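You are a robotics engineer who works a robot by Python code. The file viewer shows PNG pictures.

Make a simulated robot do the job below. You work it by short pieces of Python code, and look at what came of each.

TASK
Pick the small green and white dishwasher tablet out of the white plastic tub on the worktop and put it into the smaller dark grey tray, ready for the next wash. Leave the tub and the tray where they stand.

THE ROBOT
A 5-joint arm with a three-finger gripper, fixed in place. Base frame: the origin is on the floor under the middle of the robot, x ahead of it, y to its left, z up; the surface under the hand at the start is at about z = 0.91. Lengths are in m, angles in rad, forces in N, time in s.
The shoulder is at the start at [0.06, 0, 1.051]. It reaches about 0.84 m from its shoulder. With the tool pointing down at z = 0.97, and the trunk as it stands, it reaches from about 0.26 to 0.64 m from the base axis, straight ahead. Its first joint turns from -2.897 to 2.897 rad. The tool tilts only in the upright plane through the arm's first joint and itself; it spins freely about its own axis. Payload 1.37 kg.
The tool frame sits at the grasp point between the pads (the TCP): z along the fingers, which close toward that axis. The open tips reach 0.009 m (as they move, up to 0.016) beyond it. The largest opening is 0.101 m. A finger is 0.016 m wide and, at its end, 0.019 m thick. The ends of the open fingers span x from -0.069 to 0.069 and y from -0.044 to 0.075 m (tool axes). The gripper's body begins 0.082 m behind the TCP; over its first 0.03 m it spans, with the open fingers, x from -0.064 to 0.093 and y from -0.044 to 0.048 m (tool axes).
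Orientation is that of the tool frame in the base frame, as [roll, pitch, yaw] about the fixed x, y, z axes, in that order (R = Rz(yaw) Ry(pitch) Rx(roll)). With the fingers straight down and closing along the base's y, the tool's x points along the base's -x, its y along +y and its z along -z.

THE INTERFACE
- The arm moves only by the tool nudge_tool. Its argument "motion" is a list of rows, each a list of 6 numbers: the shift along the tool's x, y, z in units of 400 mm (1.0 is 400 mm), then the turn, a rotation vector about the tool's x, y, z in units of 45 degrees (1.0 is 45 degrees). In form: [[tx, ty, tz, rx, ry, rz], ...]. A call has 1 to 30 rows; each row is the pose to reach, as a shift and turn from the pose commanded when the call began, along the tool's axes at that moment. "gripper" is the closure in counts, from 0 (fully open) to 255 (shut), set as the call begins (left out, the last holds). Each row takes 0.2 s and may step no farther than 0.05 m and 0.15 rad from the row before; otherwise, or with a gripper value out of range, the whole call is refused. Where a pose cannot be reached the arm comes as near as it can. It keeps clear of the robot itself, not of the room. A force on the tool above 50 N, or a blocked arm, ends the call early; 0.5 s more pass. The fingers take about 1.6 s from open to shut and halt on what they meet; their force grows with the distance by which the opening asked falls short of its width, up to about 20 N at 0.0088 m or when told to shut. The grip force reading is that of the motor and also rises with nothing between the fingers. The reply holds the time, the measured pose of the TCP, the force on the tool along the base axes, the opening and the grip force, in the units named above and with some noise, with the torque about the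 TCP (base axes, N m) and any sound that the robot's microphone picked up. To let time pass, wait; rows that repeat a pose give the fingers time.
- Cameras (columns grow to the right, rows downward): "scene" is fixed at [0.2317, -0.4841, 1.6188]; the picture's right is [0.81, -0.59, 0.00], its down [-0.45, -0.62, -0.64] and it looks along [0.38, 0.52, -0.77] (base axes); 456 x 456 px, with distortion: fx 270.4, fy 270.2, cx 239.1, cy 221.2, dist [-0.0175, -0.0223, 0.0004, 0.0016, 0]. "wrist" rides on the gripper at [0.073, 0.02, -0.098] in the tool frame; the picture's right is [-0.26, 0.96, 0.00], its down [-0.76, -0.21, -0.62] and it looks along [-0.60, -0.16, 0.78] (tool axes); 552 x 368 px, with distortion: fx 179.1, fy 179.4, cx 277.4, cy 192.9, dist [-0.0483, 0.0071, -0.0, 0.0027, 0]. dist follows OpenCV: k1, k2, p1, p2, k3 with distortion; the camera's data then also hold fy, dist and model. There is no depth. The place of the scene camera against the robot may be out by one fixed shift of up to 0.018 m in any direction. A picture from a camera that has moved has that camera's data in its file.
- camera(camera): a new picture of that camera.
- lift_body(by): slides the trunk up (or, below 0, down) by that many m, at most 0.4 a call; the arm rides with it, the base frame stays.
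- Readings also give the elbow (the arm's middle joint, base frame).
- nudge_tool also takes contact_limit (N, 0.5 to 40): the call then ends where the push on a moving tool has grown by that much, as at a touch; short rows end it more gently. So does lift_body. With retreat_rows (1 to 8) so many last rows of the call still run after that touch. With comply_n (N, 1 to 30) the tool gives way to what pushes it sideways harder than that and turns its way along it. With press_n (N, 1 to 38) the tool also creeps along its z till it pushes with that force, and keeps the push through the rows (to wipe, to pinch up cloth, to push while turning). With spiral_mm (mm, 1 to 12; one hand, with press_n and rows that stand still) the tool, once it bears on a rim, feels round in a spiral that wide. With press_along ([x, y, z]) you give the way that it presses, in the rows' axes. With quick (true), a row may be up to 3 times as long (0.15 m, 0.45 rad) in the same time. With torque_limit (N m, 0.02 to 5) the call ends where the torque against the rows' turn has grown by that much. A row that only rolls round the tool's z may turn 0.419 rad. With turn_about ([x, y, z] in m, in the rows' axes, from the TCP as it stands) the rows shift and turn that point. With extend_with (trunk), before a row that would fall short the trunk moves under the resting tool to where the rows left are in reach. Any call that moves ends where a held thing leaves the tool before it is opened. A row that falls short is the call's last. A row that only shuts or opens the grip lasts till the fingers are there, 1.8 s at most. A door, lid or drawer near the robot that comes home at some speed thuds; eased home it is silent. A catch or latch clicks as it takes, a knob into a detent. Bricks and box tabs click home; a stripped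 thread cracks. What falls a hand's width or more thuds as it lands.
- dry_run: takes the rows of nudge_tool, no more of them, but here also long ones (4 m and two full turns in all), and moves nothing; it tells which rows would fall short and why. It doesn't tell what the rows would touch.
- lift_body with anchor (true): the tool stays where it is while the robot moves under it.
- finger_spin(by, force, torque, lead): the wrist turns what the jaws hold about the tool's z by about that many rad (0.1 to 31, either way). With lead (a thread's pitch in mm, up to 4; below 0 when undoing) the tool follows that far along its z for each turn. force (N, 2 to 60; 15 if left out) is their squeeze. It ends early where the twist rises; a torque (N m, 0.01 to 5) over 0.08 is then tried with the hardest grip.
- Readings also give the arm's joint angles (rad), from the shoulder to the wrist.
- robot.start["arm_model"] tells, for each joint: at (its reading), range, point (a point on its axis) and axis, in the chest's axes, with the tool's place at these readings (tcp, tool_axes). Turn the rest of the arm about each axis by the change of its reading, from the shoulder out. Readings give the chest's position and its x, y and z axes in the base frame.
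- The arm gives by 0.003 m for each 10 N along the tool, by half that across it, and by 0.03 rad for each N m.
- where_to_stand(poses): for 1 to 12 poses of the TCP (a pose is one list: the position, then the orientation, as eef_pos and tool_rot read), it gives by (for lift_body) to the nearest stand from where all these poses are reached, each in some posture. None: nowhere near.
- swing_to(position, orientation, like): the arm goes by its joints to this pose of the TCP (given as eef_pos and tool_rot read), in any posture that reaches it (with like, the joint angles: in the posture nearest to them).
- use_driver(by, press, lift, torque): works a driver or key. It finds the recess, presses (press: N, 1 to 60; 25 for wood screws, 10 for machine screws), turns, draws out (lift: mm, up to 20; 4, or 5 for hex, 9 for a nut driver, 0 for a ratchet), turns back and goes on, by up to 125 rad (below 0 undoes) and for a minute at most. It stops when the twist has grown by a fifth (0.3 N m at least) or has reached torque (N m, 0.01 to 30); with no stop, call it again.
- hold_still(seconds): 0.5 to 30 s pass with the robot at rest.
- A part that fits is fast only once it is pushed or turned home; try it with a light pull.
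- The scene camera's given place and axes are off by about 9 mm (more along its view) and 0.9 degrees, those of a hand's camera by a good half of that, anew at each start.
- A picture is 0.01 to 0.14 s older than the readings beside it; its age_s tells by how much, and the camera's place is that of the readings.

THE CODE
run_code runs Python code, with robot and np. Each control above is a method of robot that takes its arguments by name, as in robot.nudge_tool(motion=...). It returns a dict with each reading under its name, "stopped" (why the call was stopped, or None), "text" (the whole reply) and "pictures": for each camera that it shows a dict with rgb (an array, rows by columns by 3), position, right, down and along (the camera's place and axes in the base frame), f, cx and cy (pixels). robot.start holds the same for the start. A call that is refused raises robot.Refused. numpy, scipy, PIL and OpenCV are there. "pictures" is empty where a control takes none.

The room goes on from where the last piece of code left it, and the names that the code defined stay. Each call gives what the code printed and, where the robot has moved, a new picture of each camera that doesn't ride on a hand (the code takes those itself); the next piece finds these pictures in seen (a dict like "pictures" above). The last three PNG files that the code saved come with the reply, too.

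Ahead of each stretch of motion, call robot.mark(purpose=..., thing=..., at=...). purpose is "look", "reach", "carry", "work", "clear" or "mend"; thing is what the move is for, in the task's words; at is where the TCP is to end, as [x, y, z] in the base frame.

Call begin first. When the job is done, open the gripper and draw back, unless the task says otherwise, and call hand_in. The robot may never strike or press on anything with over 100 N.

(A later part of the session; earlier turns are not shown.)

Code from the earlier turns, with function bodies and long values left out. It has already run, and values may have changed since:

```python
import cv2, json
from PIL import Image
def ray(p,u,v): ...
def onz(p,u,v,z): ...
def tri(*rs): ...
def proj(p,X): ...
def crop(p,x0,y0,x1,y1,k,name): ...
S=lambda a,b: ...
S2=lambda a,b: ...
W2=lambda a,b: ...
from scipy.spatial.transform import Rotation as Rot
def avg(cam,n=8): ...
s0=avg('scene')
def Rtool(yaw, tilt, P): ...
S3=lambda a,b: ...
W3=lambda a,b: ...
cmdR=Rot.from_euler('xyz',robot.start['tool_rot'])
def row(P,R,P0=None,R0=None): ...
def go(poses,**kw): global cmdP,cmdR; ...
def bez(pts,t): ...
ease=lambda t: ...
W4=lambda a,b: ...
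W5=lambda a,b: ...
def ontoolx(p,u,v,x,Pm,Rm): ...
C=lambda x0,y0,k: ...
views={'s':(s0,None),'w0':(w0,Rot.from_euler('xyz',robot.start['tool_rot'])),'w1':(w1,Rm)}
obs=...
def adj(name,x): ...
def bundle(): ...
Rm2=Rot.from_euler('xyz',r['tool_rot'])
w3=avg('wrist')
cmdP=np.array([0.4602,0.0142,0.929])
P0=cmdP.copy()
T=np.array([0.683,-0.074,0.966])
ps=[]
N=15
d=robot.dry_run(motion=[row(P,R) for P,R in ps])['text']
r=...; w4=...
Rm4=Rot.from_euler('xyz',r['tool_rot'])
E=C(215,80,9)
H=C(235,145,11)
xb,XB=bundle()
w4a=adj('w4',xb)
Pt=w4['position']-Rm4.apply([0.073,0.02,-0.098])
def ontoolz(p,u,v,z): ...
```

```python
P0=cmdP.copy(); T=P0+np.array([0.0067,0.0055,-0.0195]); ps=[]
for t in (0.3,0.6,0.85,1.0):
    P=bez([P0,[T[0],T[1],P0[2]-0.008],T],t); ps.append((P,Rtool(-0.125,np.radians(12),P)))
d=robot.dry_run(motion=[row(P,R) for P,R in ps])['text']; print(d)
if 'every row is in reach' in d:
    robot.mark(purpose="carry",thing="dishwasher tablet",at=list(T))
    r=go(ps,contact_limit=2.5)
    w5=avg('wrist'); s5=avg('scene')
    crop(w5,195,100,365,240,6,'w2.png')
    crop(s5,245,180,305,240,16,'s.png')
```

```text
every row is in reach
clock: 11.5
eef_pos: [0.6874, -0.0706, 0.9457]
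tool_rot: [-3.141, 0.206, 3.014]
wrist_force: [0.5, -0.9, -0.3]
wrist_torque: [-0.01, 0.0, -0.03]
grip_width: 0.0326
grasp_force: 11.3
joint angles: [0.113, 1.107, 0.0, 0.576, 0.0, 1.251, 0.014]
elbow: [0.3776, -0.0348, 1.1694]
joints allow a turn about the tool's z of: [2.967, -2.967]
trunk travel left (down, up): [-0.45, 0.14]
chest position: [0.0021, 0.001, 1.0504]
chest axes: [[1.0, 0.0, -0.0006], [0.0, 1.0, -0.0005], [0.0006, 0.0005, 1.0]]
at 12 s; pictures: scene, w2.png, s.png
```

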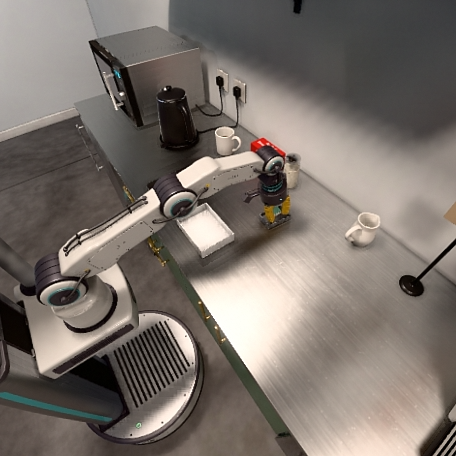

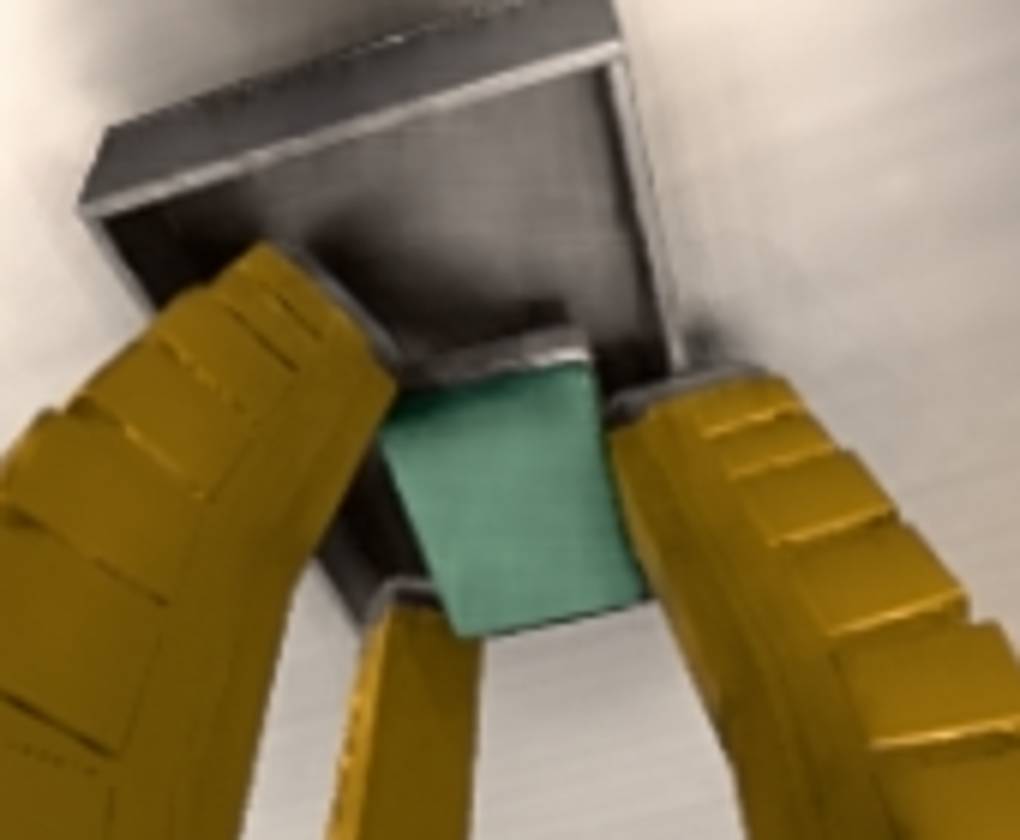

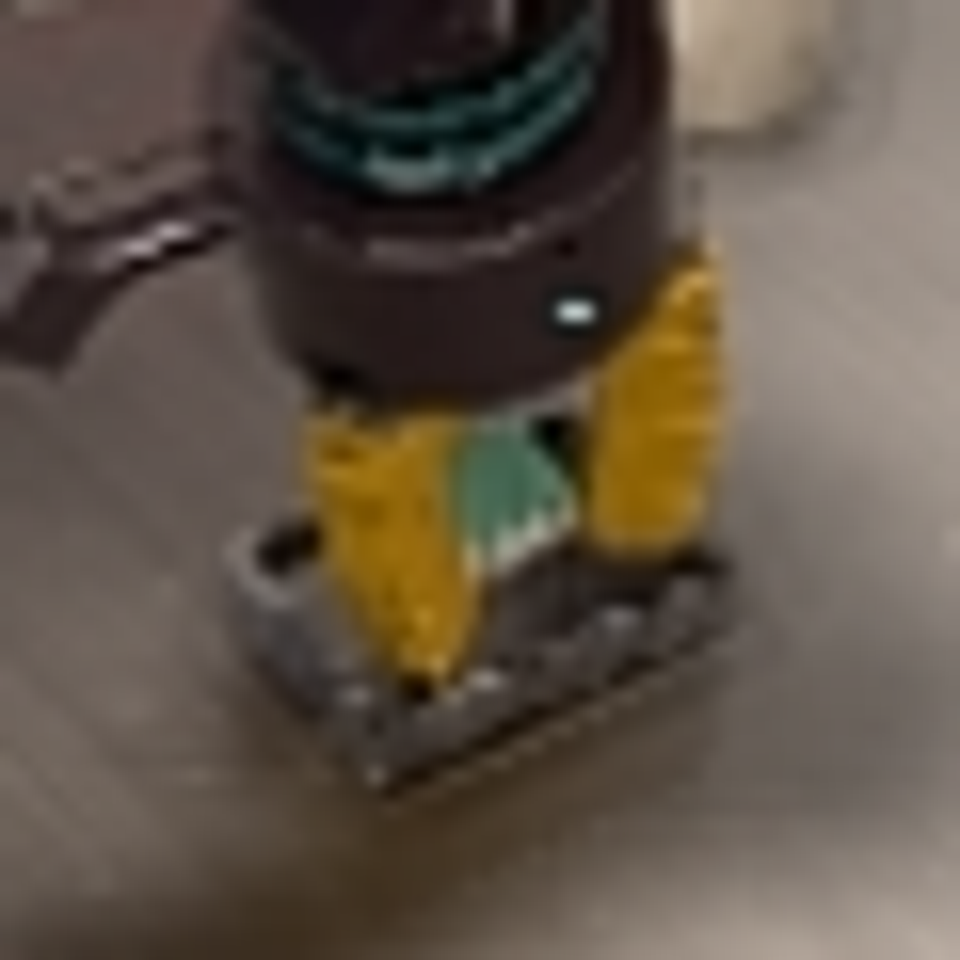

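```python
J=C(195,100,6)
Rm5=Rot.from_euler('xyz',r['tool_rot']); views['w5']=(w5,Rm5)
obs['trA']['w5']=J(622,40); obs['trD']['w5']=J(78,207); obs['bD']['w5']=J(107,128)
xb,XB=bundle(); w5a=adj('w5',xb)
Rm4=Rm5; Pt=w5['position']-Rm5.apply([0.073,0.02,-0.098]); print(Pt)
c=(XB['trA']+XB['trC'])/2; u=XB['trB']-XB['trA'];u/=np.linalg.norm(u); v=np.cross([0,0,1],u)
for n,q,z in [('t1',H(638,170),0.0055),('t2',H(735,600),0.0055),('t3',H(400,675),0.0055),('f2 outer',E(230,538),0.015),('f1 outer',E(950,725),0.015),('f1 inner',H(680,240),0.012),('f3',H(265,585),0.012)]:
    X=ontoolz(w5a,*q,z)[1]-c; print(n,np.array([X@u,X@v,X[2]]))
```

```text
cost 83.66085194515996 cams [ 0.0035 -0.0149  0.0027  0.0007  0.0091  0.0072  0.005  -0.0037 -0.0015
  0.0107  0.0068 -0.0131]
d1 [0.3962 0.2205 0.9247] [0.0027 0.0026 0.0028]
d2 [0.4206 0.2209 0.9245] [0.0026 0.0026 0.0028]
logo [0.5817 0.2514 0.9244] [0.0028 0.0027 0.0029]
T [0.4081 0.1961 0.9269] [0.0026 0.0027 0.003 ]
tubA [0.3979 0.0963 0.9415] [0.0025 0.0025 0.0028]
tubB [0.5157 0.0965 0.9419] [0.0027 0.0025 0.0028]
tubD [ 0.3983 -0.0715  0.9422] [0.0025 0.0026 0.0028]
t1 [0.4381 0.0249 0.9246] [0.0025 0.0025 0.003 ]
t2 [0.4723 0.0244 0.9246] [0.0026 0.0025 0.003 ]
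t3 [ 0.4735 -0.      0.9246] [0.0026 0.0025 0.003 ]
t4 [0.4386 0.0002 0.9245] [0.0025 0.0025 0.003 ]
trA [ 0.6418 -0.0436  0.9247] [0.0027 0.0025 0.0034]
trB [ 0.7265 -0.054   0.9247] [0.0033 0.0029 0.0034]
trC [ 0.7206 -0.1109  0.9247] [0.0032 0.0029 0.0033]
trD [ 0.6358 -0.1024  0.9247] [0.0026 0.0026 0.0033]
bA [ 0.6405 -0.0433  0.9133] [0.003  0.0025 0.0043]
bD [ 0.6355 -0.102   0.9088] [0.0026 0.0026 0.0037]
[ 0.6866 -0.0709  0.9463]
t1 [-0.0161  0.0181  0.0116]
t2 [0.0174 0.0178 0.0186]
t3 [ 0.0183 -0.0068  0.0188]
f2 outer [-0.0326 -0.0129 -0.0015]
f1 outer [-0.0044  0.0365  0.0043]
f1 inner [-0.006   0.0193  0.0071]
f3 [ 0.0143 -0.0158  0.0114]
at 12 s; pictures: none, as the robot has not moved
```

```python
T=cmdP+np.array([0.0008,0,-0.0033]); R=cmdR
robot.mark(purpose="carry",thing="dishwasher tablet",at=list(T))
r=go([(T,R)],contact_limit=2)
robot.mark(purpose="clear",thing="dishwasher tablet",at=list(cmdP))
r=go([(cmdP,cmdR)],gripper=146)
w6=avg('wrist'); s6=avg('scene')
crop(w6,195,100,365,240,6,'w2.png')
crop(s6,245,180,305,240,16,'s.png')
```

```text
clock: 12.1
eef_pos: [0.6886, -0.0708, 0.942]
tool_rot: [-3.141, 0.206, 3.014]
wrist_force: [-0.3, 0.3, 0.8]
wrist_torque: [0.03, -0.01, 0.02]
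grip_width: 0.0326
grasp_force: 11.5
joint angles: [0.113, 1.121, 0.0, 0.555, 0.0, 1.26, 0.014]
elbow: [0.3774, -0.0363, 1.1652]
joints allow a turn about the tool's z of: [2.967, -2.967]
trunk travel left (down, up): [-0.45, 0.14]
chest position: [0.0021, 0.001, 1.0504]
chest axes: [[1.0, 0.0, -0.0006], [0.0, 1.0, -0.0005], [0.0006, 0.0005, 1.0]]
clock: 12.7
eef_pos: [0.6885, -0.0709, 0.9419]
tool_rot: [3.14, 0.205, 3.011]
wrist_force: [-0.9, 0.0, 0.8]
mean force: [-0.04, -0.07, 1.0]
wrist_torque: [0.0, 0.02, 0.02]
grip_width: 0.0419
grasp_force: 2.9
joint angles: [0.113, 1.121, 0.0, 0.555, 0.0, 1.26, 0.014]
elbow: [0.3774, -0.0363, 1.1652]
joints allow a turn about the tool's z of: [2.967, -2.967]
trunk travel left (down, up): [-0.45, 0.14]
chest position: [0.002, 0.001, 1.0504]
chest axes: [[1.0, 0.0, -0.0005], [0.0, 1.0, -0.0005], [0.0005, 0.0005, 1.0]]
at 13 s; pictures: scene, w2.png, s.png
```

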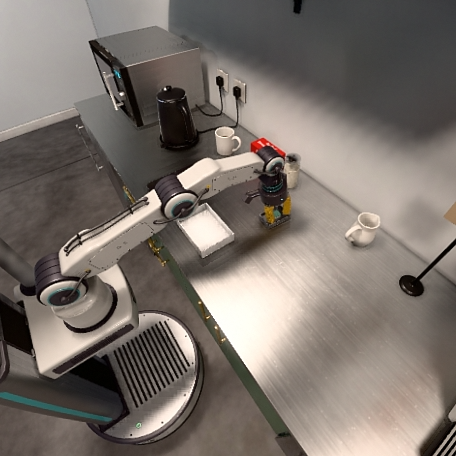

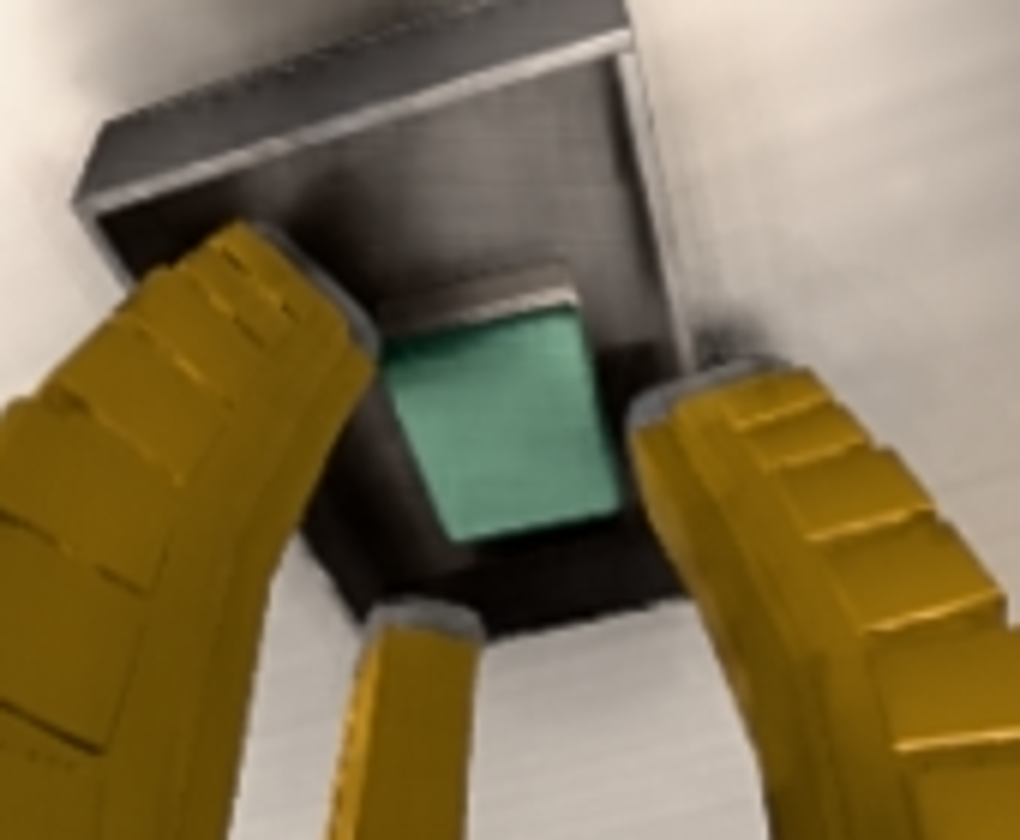

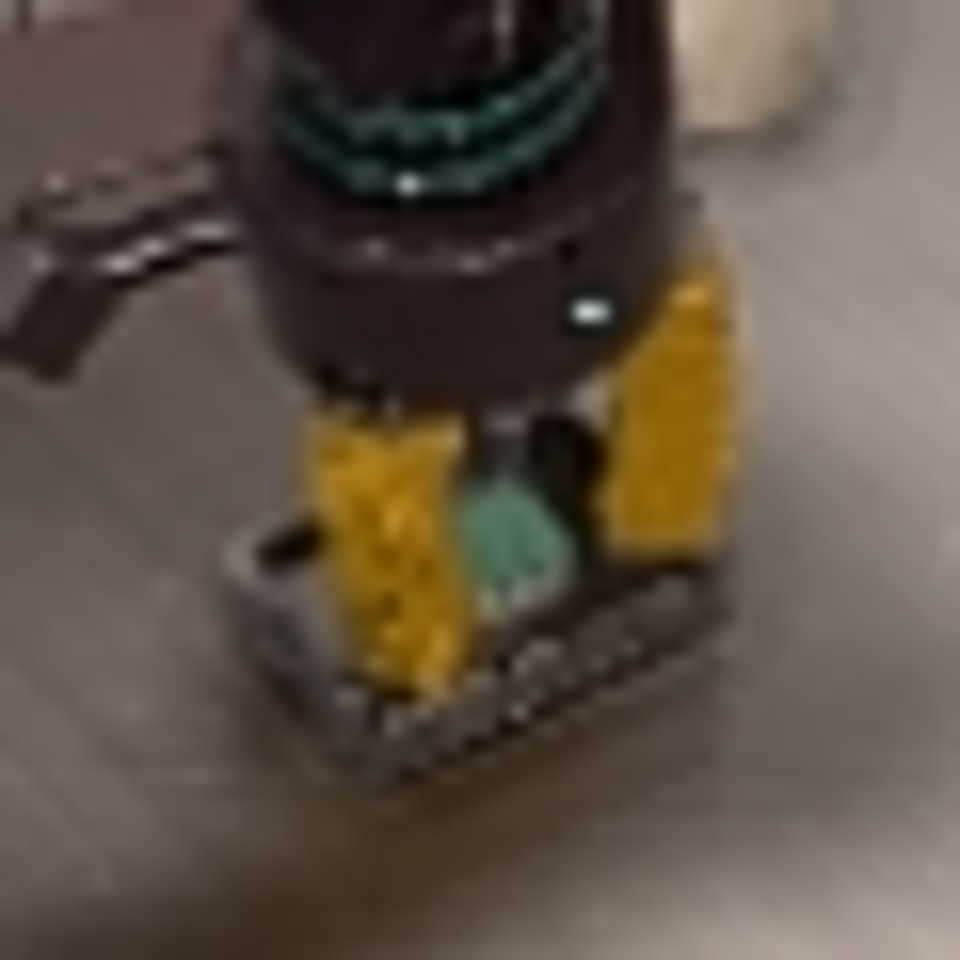

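```python
P0=cmdP.copy(); Z=np.array([0.56,-0.055,1.09])
up=[(P0+[0,0,0.008],cmdR),(P0+[-0.004,0.0005,0.026],cmdR)]
P1=up[-1][0]; ps=[]; N=7
for i in range(1,N+1):
    t=np.sin(np.pi/2*i/N); P=bez([P1,P1+[-0.03,0.003,0.06],Z],t); ps.append((P,Rtool(-0.125,np.radians(12)*(1-t**2),P)))
d=robot.dry_run(motion=[row(P,R) for P,R in up+ps])['text']; print(d)
if 'every row is in reach' in d:
    robot.mark(purpose="clear",thing="dishwasher tablet",at=list(Z))
    r=go(up)
    if r['stopped'] is None: r=go(ps,gripper=0)
    w7=avg('wrist'); s7=avg('scene')
    Image.fromarray(w7['rgb']).resize((1104,736),Image.BICUBIC).save('w.png')
    both=np.hstack([s0['rgb'][170:270,165:305],s7['rgb'][170:270,165:305]])
    Image.fromarray(both).resize((1400,500),Image.BICUBIC).save('s.png')
```

```text
every row is in reach
clock: 13.5
eef_pos: [0.69, -0.0723, 0.9511]
tool_rot: [3.139, 0.206, 3.015]
wrist_force: [0.4, -0.8, -0.2]
wrist_torque: [-0.03, -0.04, -0.03]
grip_width: 0.0419
grasp_force: 3.3
joint angles: [0.115, 1.122, 0.0, 0.518, 0.0, 1.295, 0.014]
elbow: [0.3782, -0.0354, 1.164]
joints allow a turn about the tool's z of: [2.967, -2.967]
trunk travel left (down, up): [-0.45, 0.14]
chest position: [0.0023, 0.001, 1.0504]
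chest axes: [[1.0, 0.0, -0.0007], [0.0, 1.0, -0.0005], [0.0007, 0.0005, 1.0]]
stopped in row 2: the held thing left the tool; the commanded pose is now the measured one
at 14 s; pictures: scene, w.png, s.png
```

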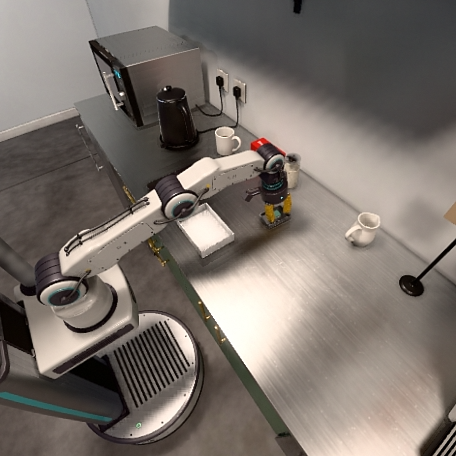

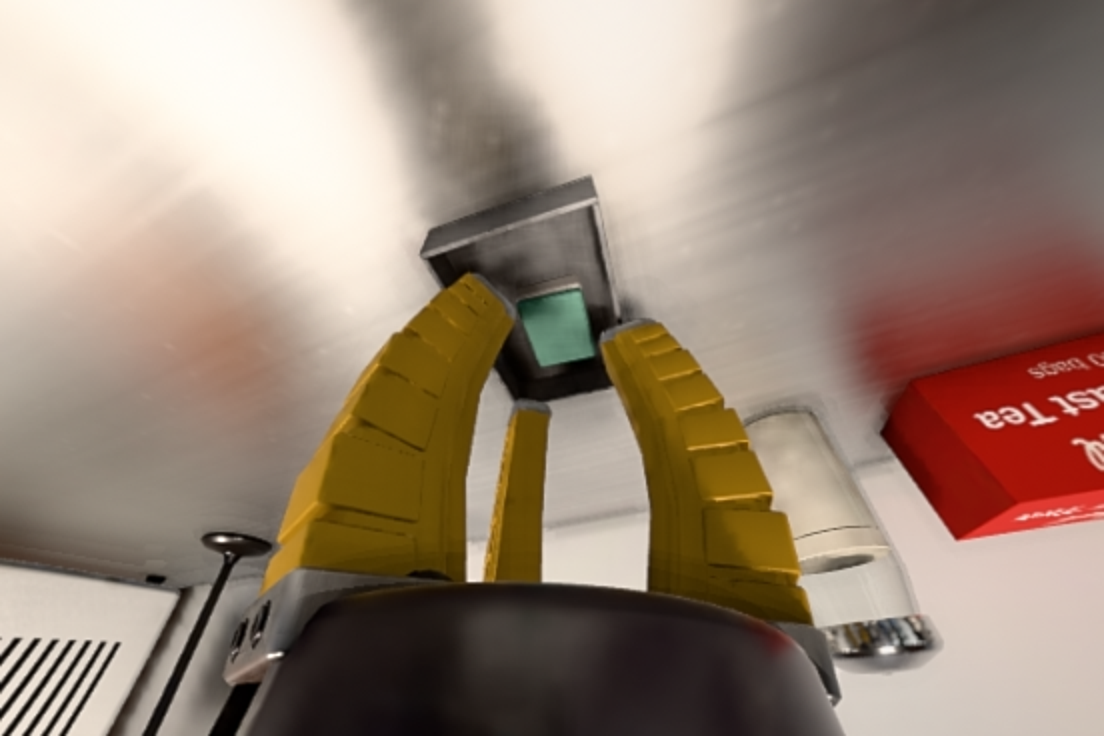

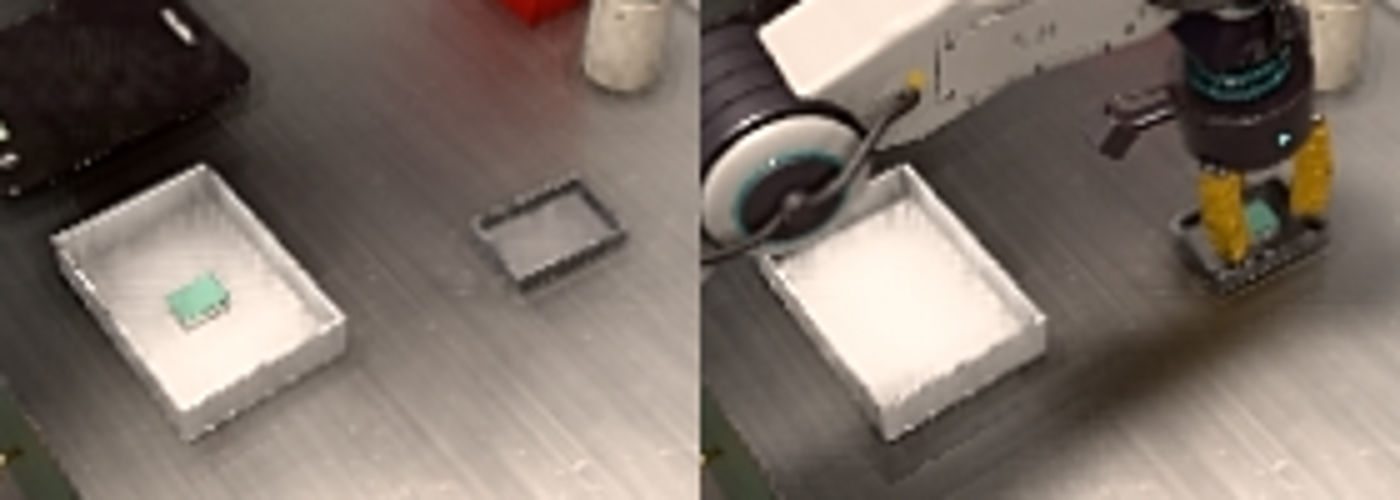

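```python
P1=cmdP.copy(); ps=[]; N=8
for i in range(1,N+1):
    t=0.5*ease(i/N)+0.5*np.sin(np.pi/2*i/N); P=bez([P1,P1+[-0.02,0.002,0.075],Z],t); ps.append((P,Rtool(-0.125,np.radians(12)*(1-t**2),P)))
print(np.array([p for p,_ in ps]))
d=robot.dry_run(motion=[row(P,R) for P,R in ps])['text']; print(d)
if 'every row is in reach' in d:
    robot.mark(purpose="clear",thing="dishwasher tablet",at=list(Z))
    r=go(ps,gripper=0)
    w7=avg('wrist'); s7=avg('scene')
    Image.fromarray(w7['rgb']).resize((1104,736),Image.BICUBIC).save('w.png')
    both=np.hstack([s0['rgb'][170:270,165:305],s7['rgb'][170:270,165:305]])
    Image.fromarray(both).resize((1400,500),Image.BICUBIC).save('s.png')
```

```text
[[ 0.6841 -0.0717  0.9684]
 [ 0.6731 -0.0703  0.99  ]
 [ 0.6559 -0.0681  1.0138]
 [ 0.6331 -0.065   1.0376]
 [ 0.6074 -0.0615  1.0589]
 [ 0.5834 -0.0582  1.0756]
 [ 0.5662 -0.0559  1.0863]
 [ 0.56   -0.055   1.09  ]]
every row is in reach
clock: 15.7
eef_pos: [0.5588, -0.0539, 1.0912]
tool_rot: [-3.141, 0.0, 3.014]
wrist_force: [-0.2, -0.2, -0.5]
wrist_torque: [-0.01, 0.0, 0.01]
grip_width: 0.099
grasp_force: 0.0
joint angles: [0.108, 0.67, 0.0, 0.911, 0.0, 1.559, 0.019]
elbow: [0.2967, -0.0267, 1.2925]
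joints allow a turn about the tool's z of: [2.967, -2.967]
trunk travel left (down, up): [-0.45, 0.14]
chest position: [0.0018, 0.0011, 1.0504]
chest axes: [[1.0, 0.0, -0.0003], [0.0, 1.0, -0.0005], [0.0003, 0.0005, 1.0]]
at 16 s; pictures: scene, w.png, s.png
```

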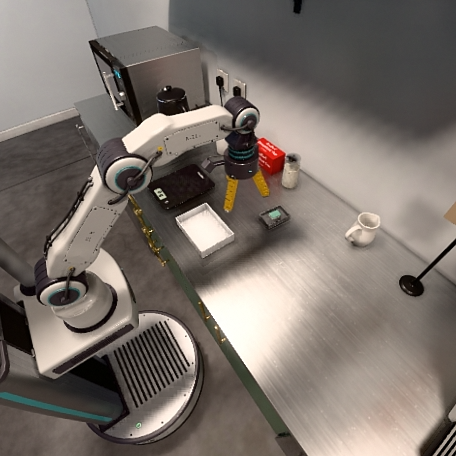

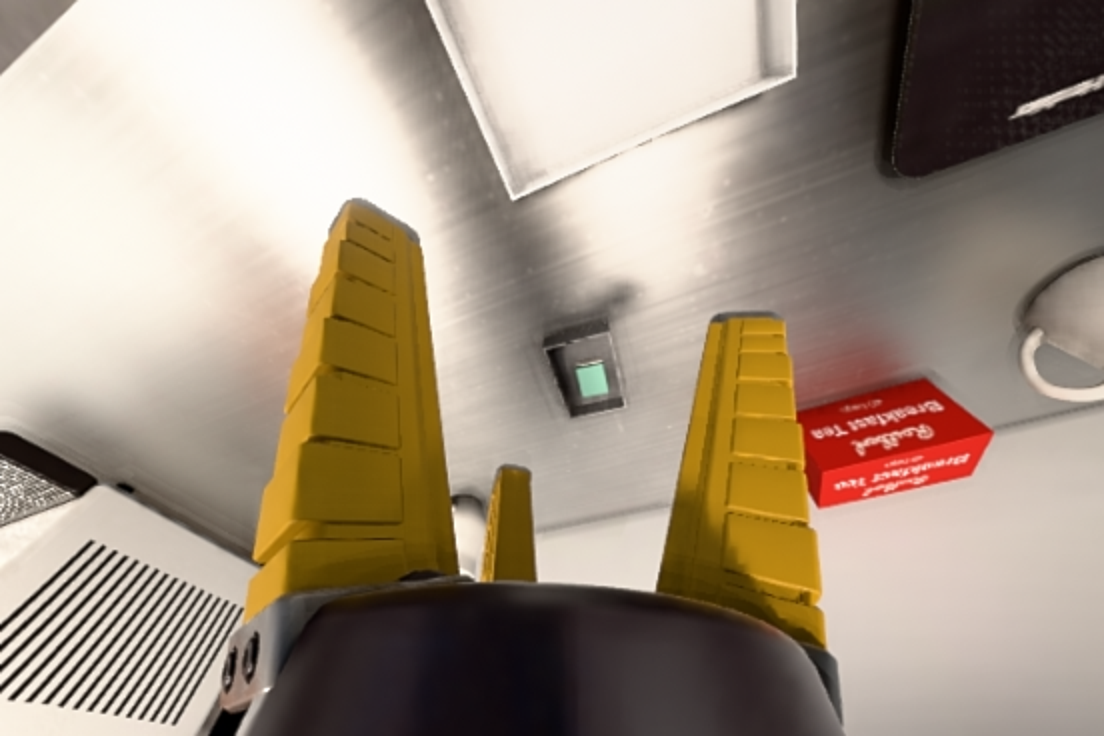

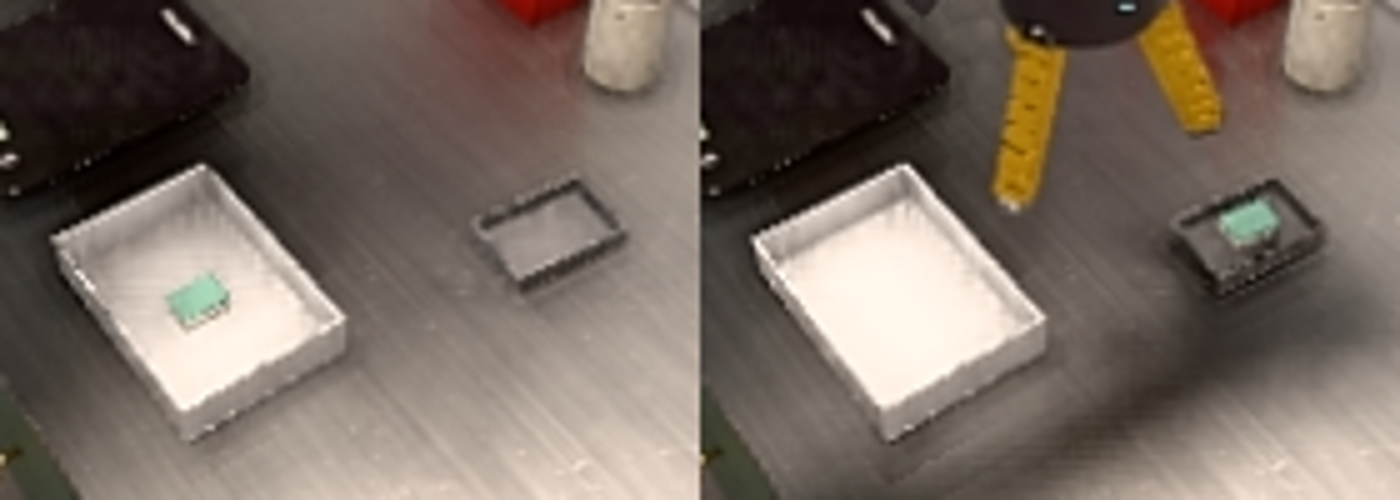

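```python
both=np.hstack([s0['rgb'][198:234,252:298],s7['rgb'][198:234,252:298]])
Image.fromarray(both).resize((92*15,36*15),Image.BICUBIC).save('s.png')
views['w7']=(w7,Rot.from_euler('xyz',r['tool_rot'])); w7a=adj('w7',xb)
im=cv2.resize(w7['rgb'][150:220,260:330],None,fx=12,fy=12,interpolation=cv2.INTER_CUBIC)
for n in('trA','trB','trC','trD'):
    q=proj(w7a,XB[n])[0]; cv2.circle(im,(int((q[0]-260+.5)*12),int((q[1]-150+.5)*12)),5,(255,0,0),-1)
Image.fromarray(im).save('w.png')
```

```text
at 16 s; pictures: s.png, w.png
```

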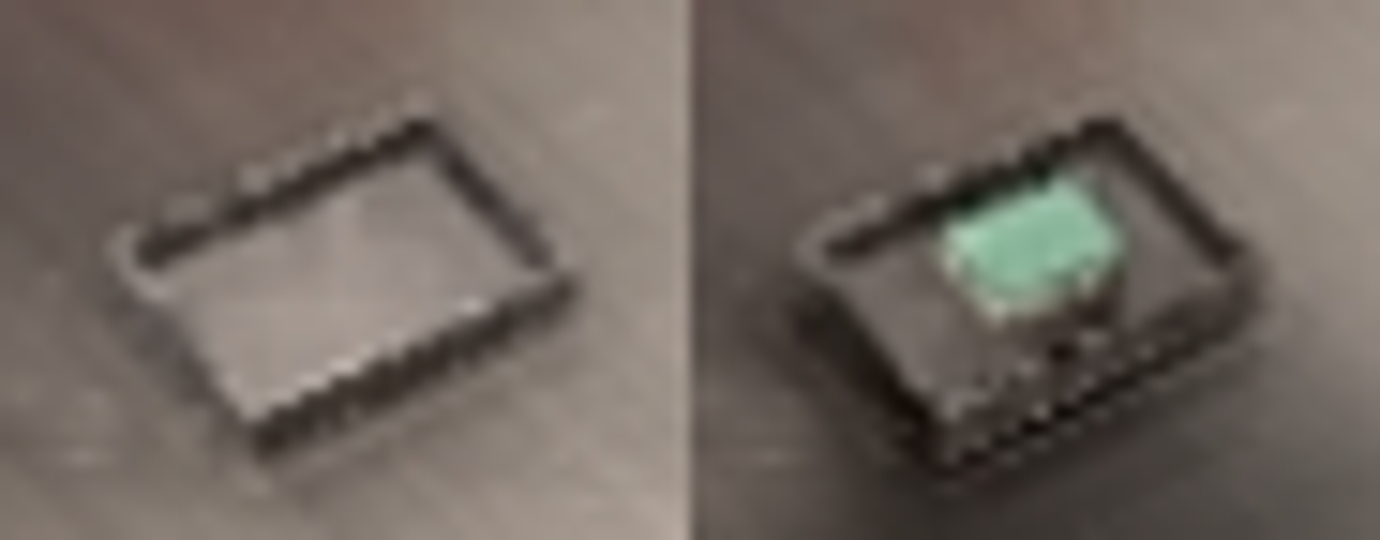

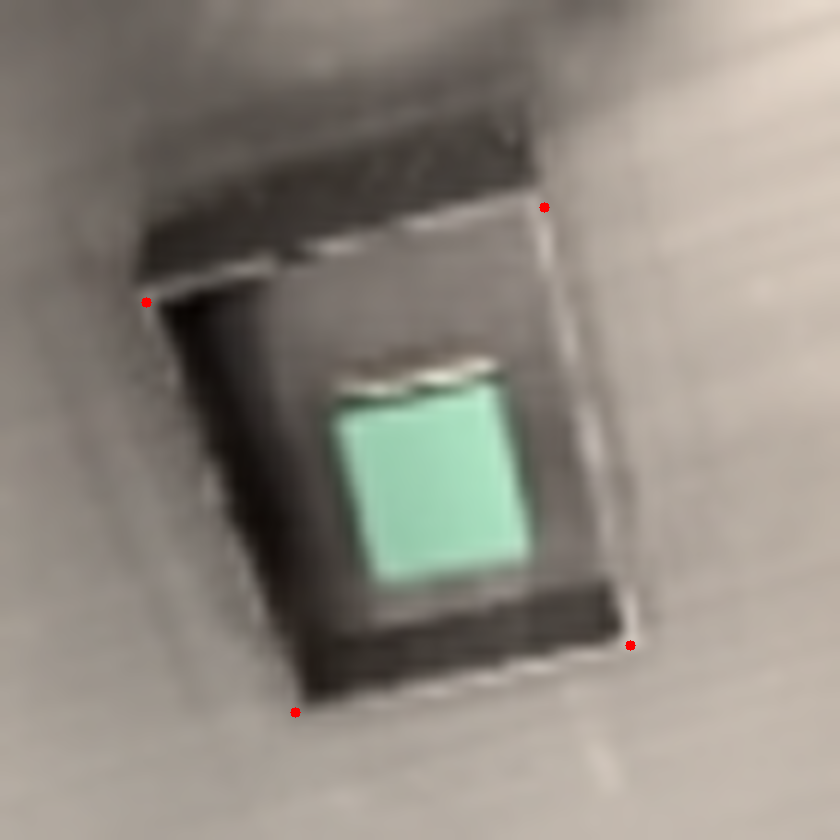

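Request:
hand_in()

```text
Handed in.
```

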